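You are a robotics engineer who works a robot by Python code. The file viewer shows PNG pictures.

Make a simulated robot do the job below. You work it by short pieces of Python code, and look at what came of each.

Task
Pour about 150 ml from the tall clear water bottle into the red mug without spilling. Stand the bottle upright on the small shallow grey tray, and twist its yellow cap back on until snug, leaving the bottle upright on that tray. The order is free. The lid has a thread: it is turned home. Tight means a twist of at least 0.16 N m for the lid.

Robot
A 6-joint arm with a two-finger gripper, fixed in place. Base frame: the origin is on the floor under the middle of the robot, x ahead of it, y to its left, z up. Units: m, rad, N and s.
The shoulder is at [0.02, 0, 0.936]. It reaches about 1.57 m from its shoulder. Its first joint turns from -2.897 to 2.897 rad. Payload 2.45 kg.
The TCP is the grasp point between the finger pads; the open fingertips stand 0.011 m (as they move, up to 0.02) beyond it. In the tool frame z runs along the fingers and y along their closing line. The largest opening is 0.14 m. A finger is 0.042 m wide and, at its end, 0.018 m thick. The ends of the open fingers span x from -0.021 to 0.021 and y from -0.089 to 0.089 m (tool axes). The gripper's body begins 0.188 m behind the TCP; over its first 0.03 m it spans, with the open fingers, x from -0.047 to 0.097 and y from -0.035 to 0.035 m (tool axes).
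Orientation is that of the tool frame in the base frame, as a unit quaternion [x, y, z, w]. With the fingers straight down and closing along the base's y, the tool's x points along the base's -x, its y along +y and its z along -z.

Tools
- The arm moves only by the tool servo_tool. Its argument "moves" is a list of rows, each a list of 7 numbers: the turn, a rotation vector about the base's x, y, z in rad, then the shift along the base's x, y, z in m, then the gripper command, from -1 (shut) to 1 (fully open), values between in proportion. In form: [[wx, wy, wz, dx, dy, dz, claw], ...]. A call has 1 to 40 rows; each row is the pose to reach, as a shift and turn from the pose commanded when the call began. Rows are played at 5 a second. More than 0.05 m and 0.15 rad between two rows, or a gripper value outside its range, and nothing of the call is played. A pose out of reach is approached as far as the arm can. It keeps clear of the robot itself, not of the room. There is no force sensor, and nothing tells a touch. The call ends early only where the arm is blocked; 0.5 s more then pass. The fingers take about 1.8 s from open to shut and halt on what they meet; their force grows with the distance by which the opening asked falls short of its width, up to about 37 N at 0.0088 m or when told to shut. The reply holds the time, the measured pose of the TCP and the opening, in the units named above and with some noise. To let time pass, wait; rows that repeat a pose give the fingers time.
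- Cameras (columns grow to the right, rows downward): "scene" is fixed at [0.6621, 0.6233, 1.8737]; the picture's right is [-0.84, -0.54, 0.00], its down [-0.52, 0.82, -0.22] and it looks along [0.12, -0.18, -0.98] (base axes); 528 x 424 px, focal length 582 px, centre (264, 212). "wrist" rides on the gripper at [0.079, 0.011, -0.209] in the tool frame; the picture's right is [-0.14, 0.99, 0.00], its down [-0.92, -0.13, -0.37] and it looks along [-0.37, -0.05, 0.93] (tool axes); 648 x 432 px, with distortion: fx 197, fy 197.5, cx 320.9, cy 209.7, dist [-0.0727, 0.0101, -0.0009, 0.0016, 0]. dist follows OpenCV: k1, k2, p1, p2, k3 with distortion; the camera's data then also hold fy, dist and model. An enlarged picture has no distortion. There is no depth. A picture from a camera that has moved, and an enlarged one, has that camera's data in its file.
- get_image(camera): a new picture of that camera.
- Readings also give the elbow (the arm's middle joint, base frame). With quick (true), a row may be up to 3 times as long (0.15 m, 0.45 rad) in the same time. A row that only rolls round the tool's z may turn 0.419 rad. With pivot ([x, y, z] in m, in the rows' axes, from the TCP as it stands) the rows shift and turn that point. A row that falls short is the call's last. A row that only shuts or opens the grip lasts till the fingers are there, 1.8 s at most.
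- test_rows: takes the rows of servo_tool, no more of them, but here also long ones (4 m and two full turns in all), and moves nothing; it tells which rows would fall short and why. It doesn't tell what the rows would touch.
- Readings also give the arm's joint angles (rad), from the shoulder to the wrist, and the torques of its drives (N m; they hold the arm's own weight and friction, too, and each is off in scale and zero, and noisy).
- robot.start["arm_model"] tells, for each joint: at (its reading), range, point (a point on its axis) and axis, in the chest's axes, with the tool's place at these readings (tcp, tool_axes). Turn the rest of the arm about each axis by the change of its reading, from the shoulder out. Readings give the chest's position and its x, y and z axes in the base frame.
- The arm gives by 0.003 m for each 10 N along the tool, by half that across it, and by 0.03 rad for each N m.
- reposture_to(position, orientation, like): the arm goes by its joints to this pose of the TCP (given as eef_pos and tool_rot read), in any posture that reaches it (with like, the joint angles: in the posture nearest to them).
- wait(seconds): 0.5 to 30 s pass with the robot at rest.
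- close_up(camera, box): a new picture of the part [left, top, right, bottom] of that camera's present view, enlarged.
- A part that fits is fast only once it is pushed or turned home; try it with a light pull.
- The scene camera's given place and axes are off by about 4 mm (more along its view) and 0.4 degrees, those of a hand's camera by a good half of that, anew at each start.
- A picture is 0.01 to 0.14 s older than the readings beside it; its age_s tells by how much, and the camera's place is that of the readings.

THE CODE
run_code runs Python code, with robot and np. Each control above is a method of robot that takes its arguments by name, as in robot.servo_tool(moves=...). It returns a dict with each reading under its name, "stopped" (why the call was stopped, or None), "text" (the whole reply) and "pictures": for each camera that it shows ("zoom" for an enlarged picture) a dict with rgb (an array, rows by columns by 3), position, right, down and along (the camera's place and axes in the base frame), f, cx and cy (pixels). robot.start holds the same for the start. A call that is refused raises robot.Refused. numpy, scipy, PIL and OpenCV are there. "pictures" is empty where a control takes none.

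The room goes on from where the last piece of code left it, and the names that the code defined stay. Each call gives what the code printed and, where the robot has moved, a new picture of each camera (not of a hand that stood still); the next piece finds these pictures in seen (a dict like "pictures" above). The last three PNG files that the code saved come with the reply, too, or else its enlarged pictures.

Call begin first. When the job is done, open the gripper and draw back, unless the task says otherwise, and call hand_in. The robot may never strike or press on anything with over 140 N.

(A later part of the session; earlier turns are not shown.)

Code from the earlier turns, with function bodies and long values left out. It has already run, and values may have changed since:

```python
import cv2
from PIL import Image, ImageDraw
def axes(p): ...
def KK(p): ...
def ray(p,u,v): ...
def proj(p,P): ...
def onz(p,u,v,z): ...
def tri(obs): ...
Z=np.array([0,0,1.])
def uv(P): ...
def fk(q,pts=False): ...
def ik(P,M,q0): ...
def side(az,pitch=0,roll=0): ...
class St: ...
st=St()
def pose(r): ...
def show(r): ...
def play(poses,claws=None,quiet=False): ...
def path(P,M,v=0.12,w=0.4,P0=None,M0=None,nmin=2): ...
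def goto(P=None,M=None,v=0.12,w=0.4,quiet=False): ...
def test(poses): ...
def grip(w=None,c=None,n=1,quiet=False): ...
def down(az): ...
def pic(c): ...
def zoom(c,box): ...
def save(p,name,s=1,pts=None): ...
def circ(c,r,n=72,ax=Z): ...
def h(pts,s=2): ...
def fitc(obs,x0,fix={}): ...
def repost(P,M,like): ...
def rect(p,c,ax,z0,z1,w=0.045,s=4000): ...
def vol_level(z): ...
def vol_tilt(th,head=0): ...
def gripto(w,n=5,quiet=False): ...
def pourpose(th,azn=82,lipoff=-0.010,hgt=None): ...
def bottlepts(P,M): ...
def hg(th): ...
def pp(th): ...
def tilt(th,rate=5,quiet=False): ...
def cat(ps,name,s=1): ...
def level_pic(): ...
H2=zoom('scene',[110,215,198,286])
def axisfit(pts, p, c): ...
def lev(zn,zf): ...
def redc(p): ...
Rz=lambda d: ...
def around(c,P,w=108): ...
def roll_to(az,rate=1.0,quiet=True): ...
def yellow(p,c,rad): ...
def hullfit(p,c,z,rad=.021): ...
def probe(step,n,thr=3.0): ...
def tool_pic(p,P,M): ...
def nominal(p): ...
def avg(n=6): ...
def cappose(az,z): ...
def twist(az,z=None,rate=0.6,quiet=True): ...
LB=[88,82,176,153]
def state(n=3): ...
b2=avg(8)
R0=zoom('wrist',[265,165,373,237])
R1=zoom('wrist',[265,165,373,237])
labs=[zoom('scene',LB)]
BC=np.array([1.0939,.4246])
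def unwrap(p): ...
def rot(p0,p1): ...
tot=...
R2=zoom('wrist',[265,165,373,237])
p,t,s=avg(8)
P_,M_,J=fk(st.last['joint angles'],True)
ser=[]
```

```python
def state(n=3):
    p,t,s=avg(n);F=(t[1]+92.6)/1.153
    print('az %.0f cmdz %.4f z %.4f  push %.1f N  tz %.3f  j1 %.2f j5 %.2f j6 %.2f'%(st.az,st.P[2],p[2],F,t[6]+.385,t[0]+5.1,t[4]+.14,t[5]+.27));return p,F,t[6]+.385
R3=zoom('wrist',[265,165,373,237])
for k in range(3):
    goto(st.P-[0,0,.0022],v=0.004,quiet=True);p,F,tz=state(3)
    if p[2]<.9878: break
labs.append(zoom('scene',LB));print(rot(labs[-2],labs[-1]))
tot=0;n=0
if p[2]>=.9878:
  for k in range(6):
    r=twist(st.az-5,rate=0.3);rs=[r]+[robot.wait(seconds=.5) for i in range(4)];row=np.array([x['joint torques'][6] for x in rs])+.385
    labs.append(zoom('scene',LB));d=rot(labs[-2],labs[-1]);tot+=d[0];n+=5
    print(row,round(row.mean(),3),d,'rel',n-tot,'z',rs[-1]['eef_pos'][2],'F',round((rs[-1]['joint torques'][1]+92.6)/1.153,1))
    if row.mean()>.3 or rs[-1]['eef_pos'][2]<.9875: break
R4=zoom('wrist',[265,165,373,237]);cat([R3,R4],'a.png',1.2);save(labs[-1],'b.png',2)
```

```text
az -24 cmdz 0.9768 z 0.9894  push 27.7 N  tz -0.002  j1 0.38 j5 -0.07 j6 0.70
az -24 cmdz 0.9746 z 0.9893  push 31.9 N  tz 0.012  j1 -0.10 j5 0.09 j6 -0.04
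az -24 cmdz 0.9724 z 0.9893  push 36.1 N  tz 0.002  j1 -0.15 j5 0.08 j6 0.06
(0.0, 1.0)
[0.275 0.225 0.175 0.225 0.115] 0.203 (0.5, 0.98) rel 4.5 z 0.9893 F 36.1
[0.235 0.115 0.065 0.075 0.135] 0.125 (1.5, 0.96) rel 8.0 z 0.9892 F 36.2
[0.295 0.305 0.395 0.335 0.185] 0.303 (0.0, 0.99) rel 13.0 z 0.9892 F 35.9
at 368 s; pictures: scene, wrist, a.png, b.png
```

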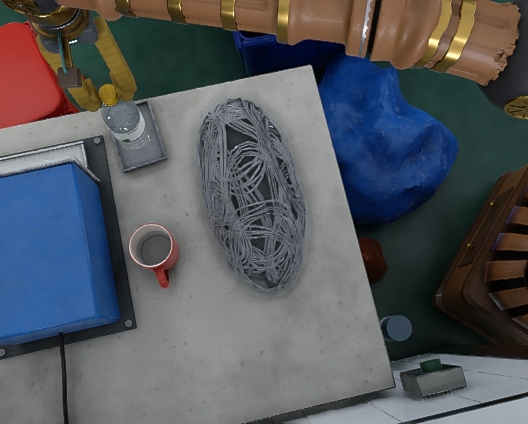

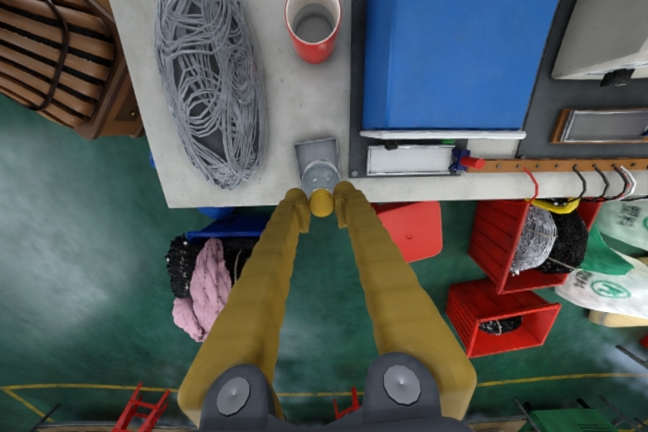

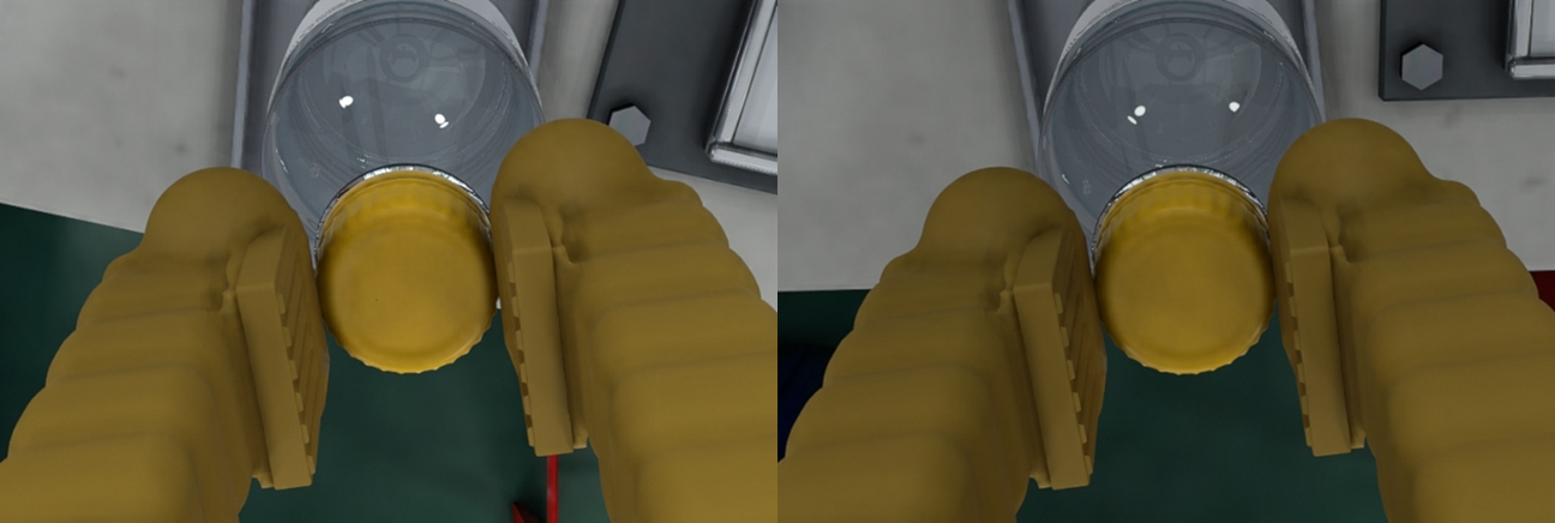

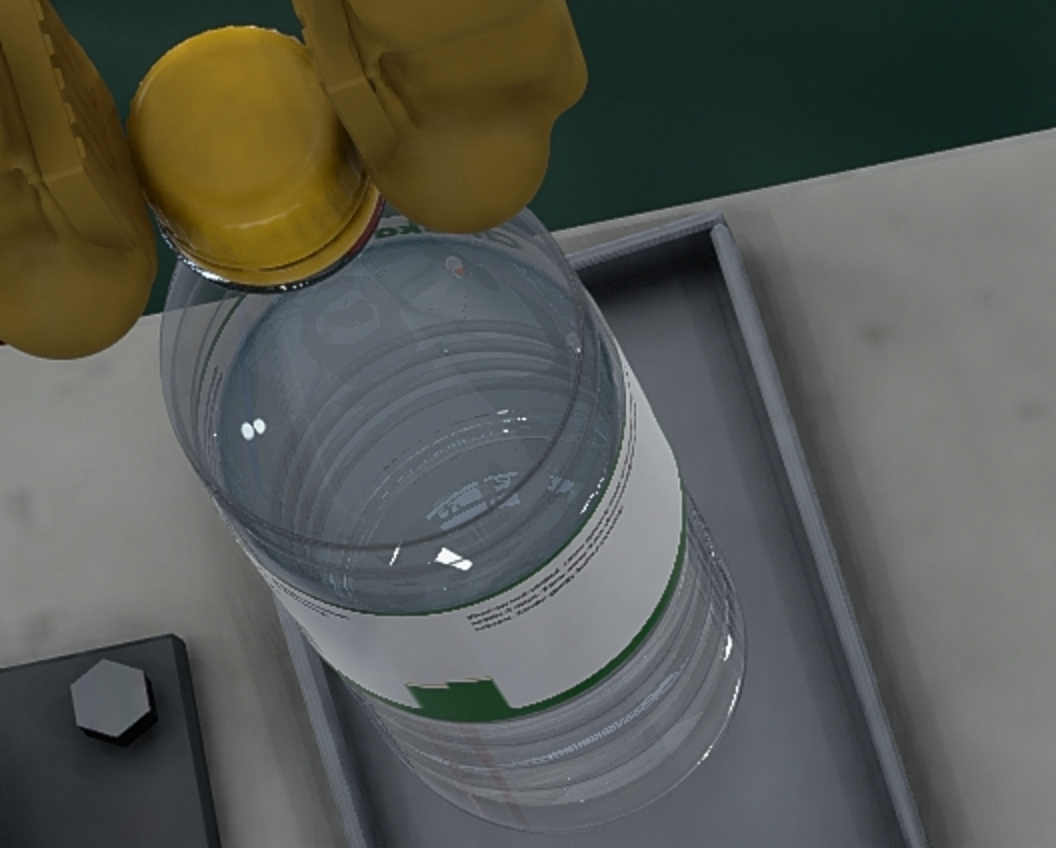

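```python
r=twist(st.az-4,rate=0.3);rs=[r]+[robot.wait(seconds=.5) for i in range(4)];row=np.array([x['joint torques'][6] for x in rs])+.385
labs.append(zoom('scene',LB));d=rot(labs[-2],labs[-1])
print(row,round(row.mean(),3),d,'z',rs[-1]['eef_pos'][2],'F',round((rs[-1]['joint torques'][1]+92.6)/1.153,1))
R5=zoom('wrist',[265,165,373,237])
def crop(p): return Image.fromarray(p['rgb'][120:330,230:450]).resize((550,525),Image.BICUBIC)
cat([crop(R3),crop(R4),crop(R5)],'a.png')
```

```text
[0.285 0.305 0.085 0.065 0.075] 0.163 (3.0, 0.98) z 0.9889 F 36.5
at 371 s; pictures: scene, wrist, a.png
```

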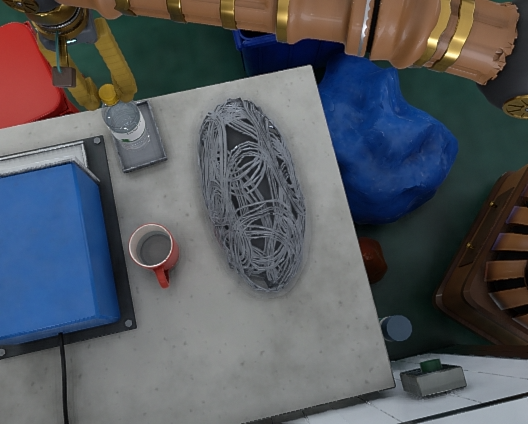

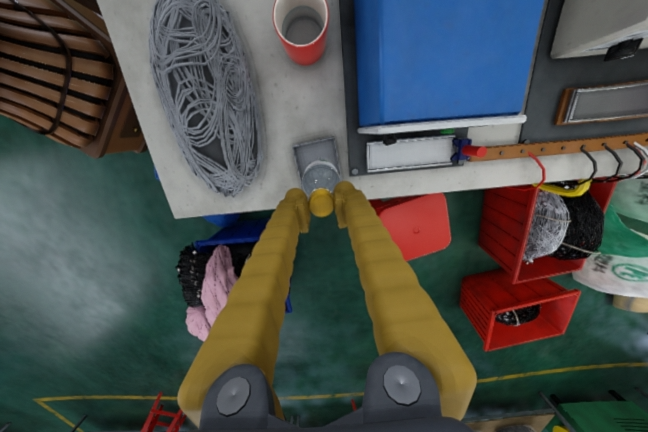

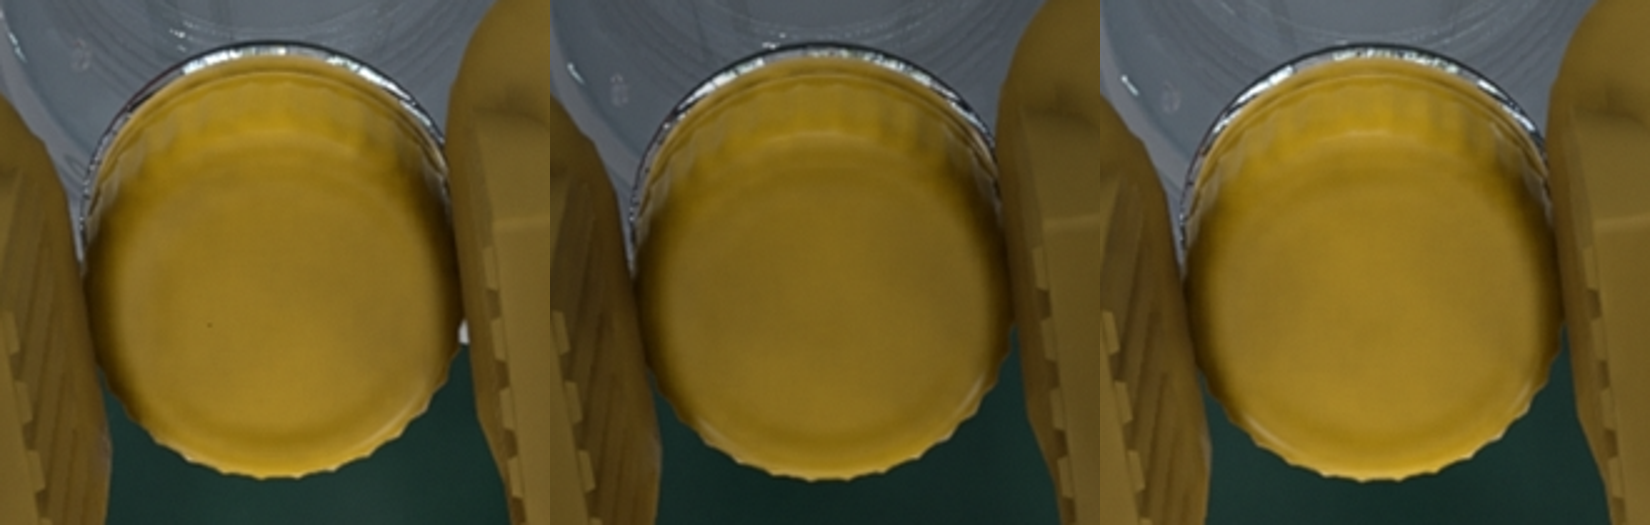

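```python
goto([st.P[0],st.P[1],.9885],v=0.006,quiet=True);state(3)
l0=zoom('scene',LB)
goto([st.P[0],st.P[1],.995],v=0.005,quiet=True);state(4)
l1=zoom('scene',LB)
goto([st.P[0],st.P[1],.9885],v=0.004,quiet=True);state(3)
cat([l0,l1],'a.png',1.5)
```

```text
az -43 cmdz 0.9885 z 0.9891  push 3.8 N  tz -0.015  j1 -0.49 j5 0.29 j6 0.00
az -43 cmdz 0.9950 z 0.9942  push -3.6 N  tz 0.035  j1 0.19 j5 0.05 j6 -0.04
az -43 cmdz 0.9885 z 0.9896  push 3.0 N  tz -0.012  j1 0.38 j5 -0.06 j6 -0.07
at 382 s; pictures: scene, wrist, a.png
```

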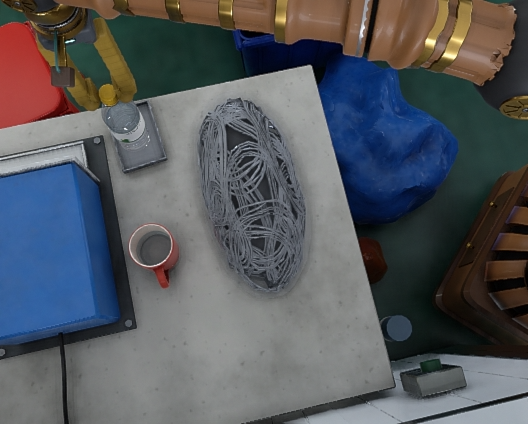

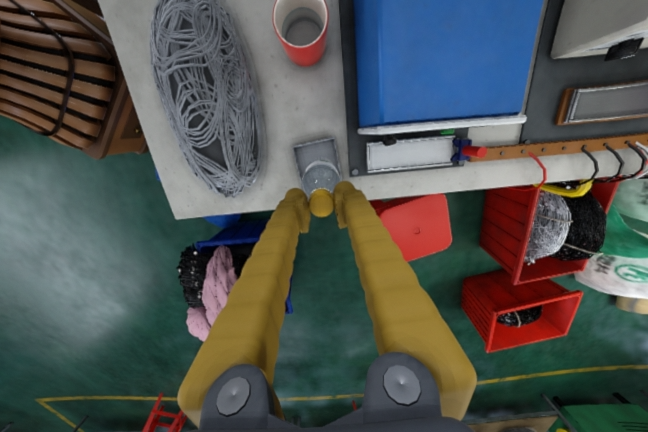

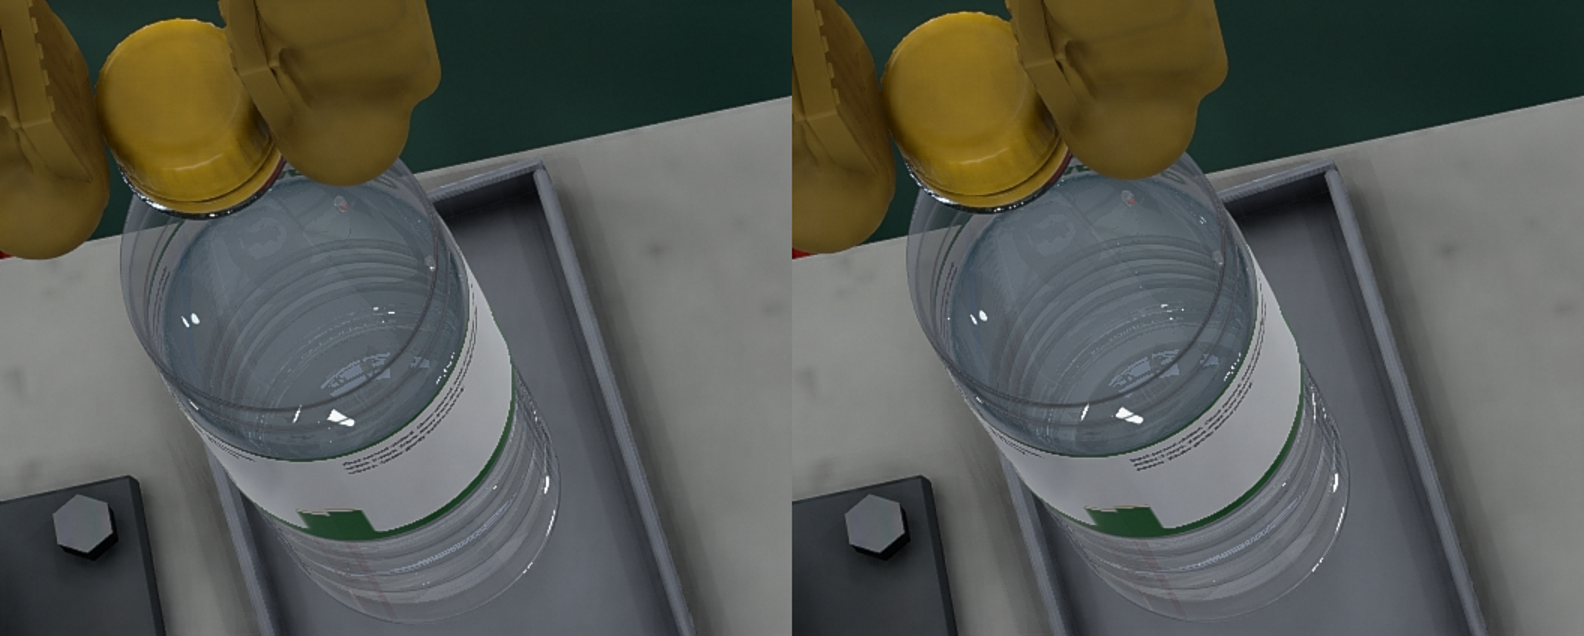

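```python
gripto(0.030,4,True);gripto(0.04,4,True);gripto(0.08,4,True)
goto(st.P+[0,0,.065],v=0.05,quiet=True)
goto([0.90,0.33,1.10],down(0),v=0.1,quiet=True)
grip(c=1.0,quiet=True)
r=goto([0.74,0.22,1.12],down(30),v=0.1)
robot.wait(seconds=2)
Z1=zoom('scene',[70,70,330,300]);save(Z1,'a.png',2)
Z2=around('wrist',np.array([1.03,.49,.86]),150);save(Z2,'b.png',2)
Z3=zoom('scene',[110,215,198,286]);save(Z3,'c.png',2)
print('mug unchanged',redc(Z3),redc(H2))
```

```text
t 396.2 P [0.7405 0.2202 1.1203] dP mm [0.5 0.2 0.3] dR [0.0033 0.003  0.0022] w 0.1397 stopped None
   q [-0.295, 0.258, 0.0, 1.695, 0.003, 1.19, -0.232] tq [-5.22, -48.27, 1.31, -20.12, -0.19, -0.29, -0.26]
mug unchanged (np.int64(111), np.int64(49)) (np.int64(111), np.int64(49))
at 398 s; pictures: scene, wrist, a.png, b.png, c.png
```

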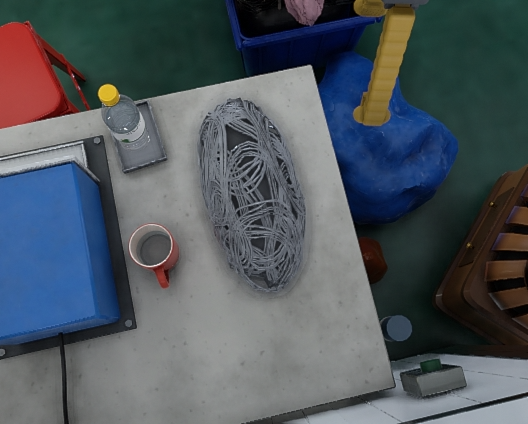

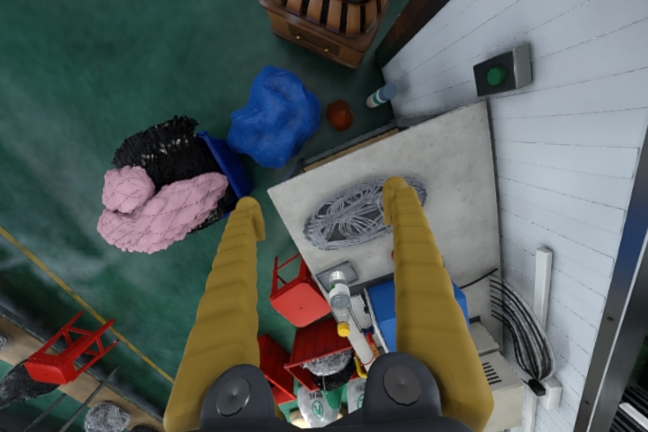

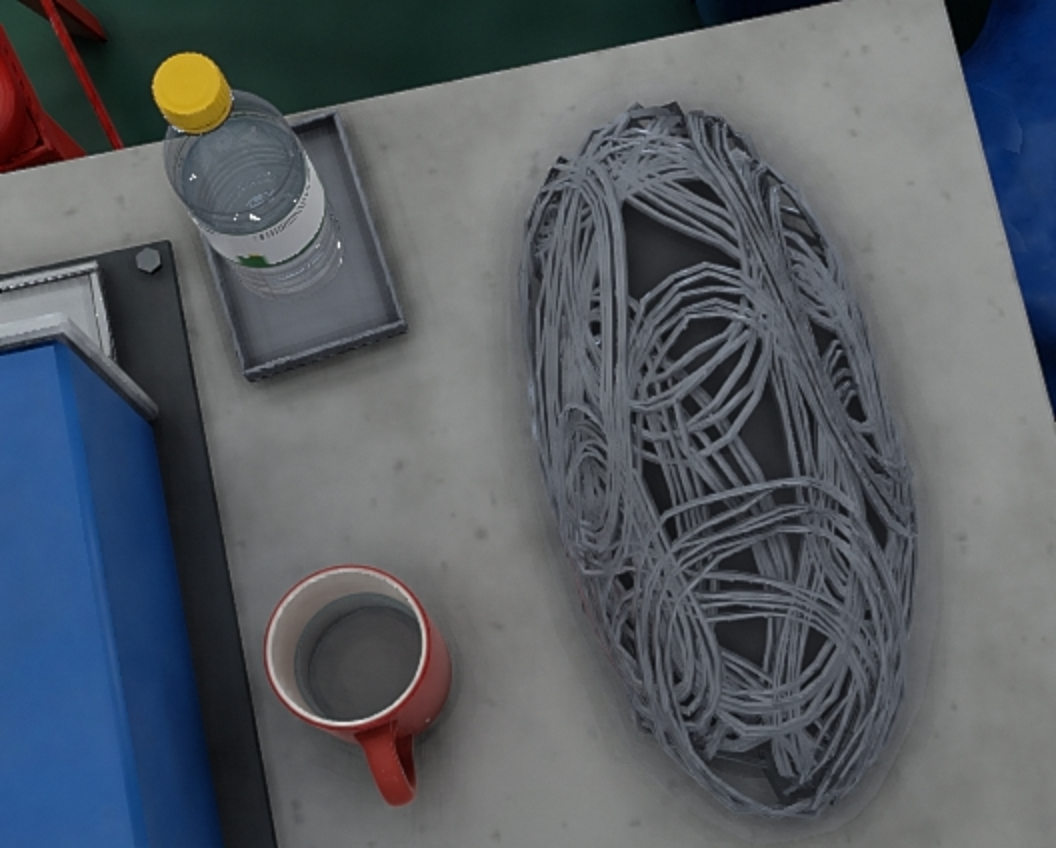

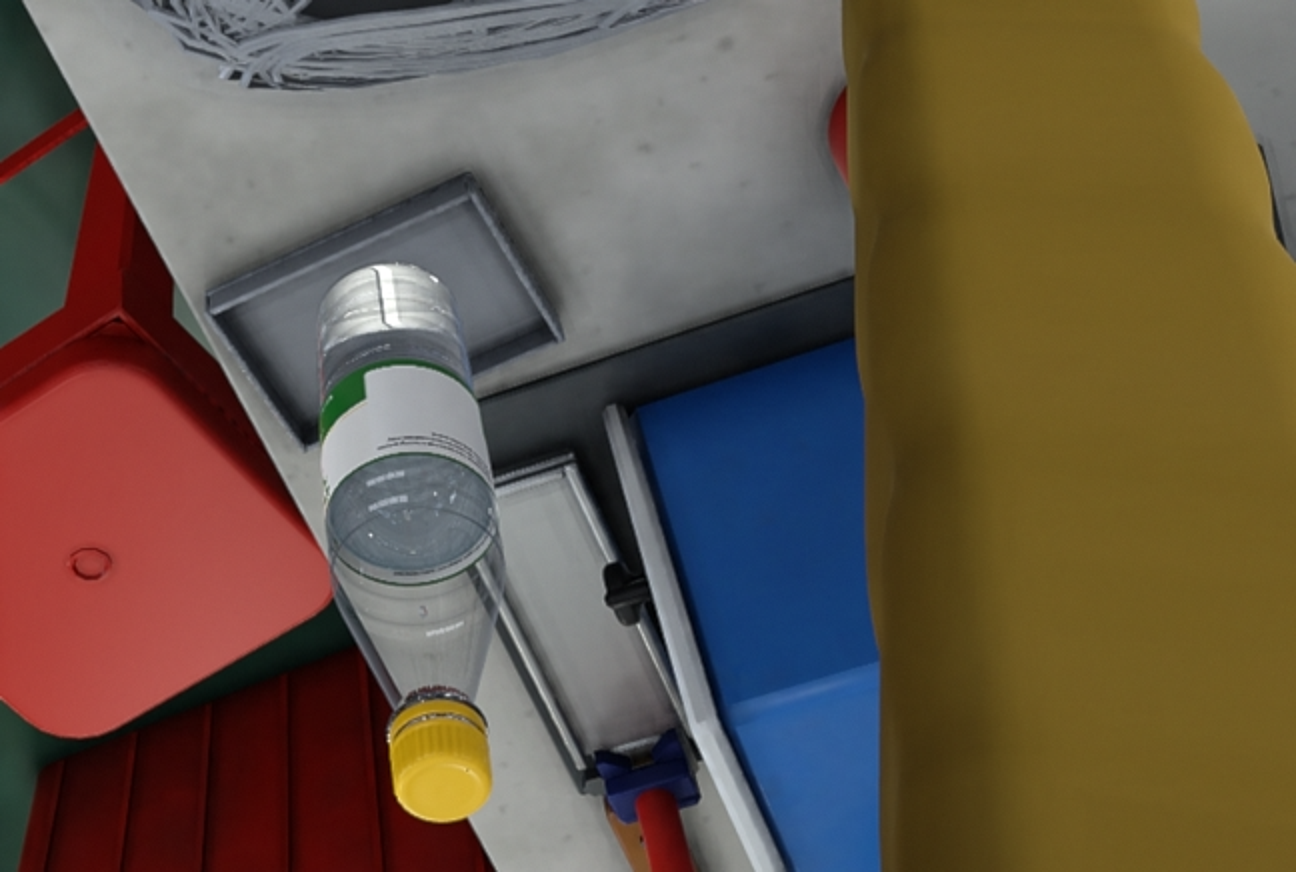

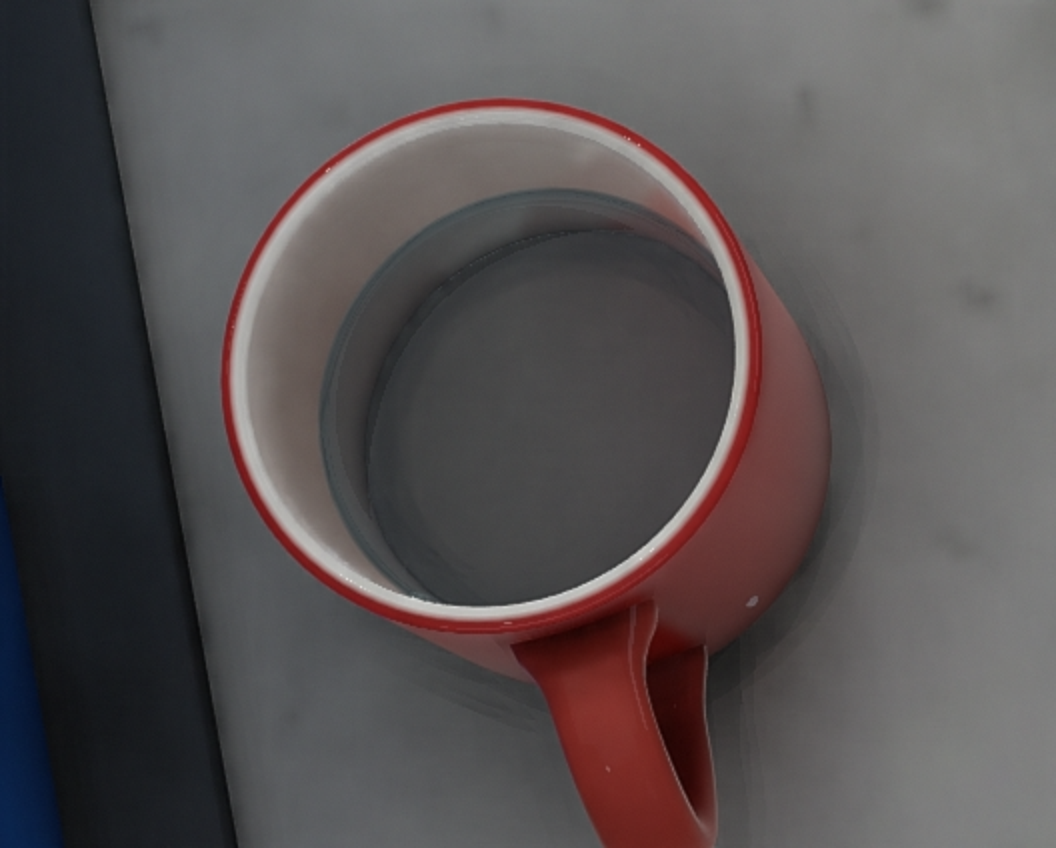

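Request:
hand_in()

```text
Handed in.
```

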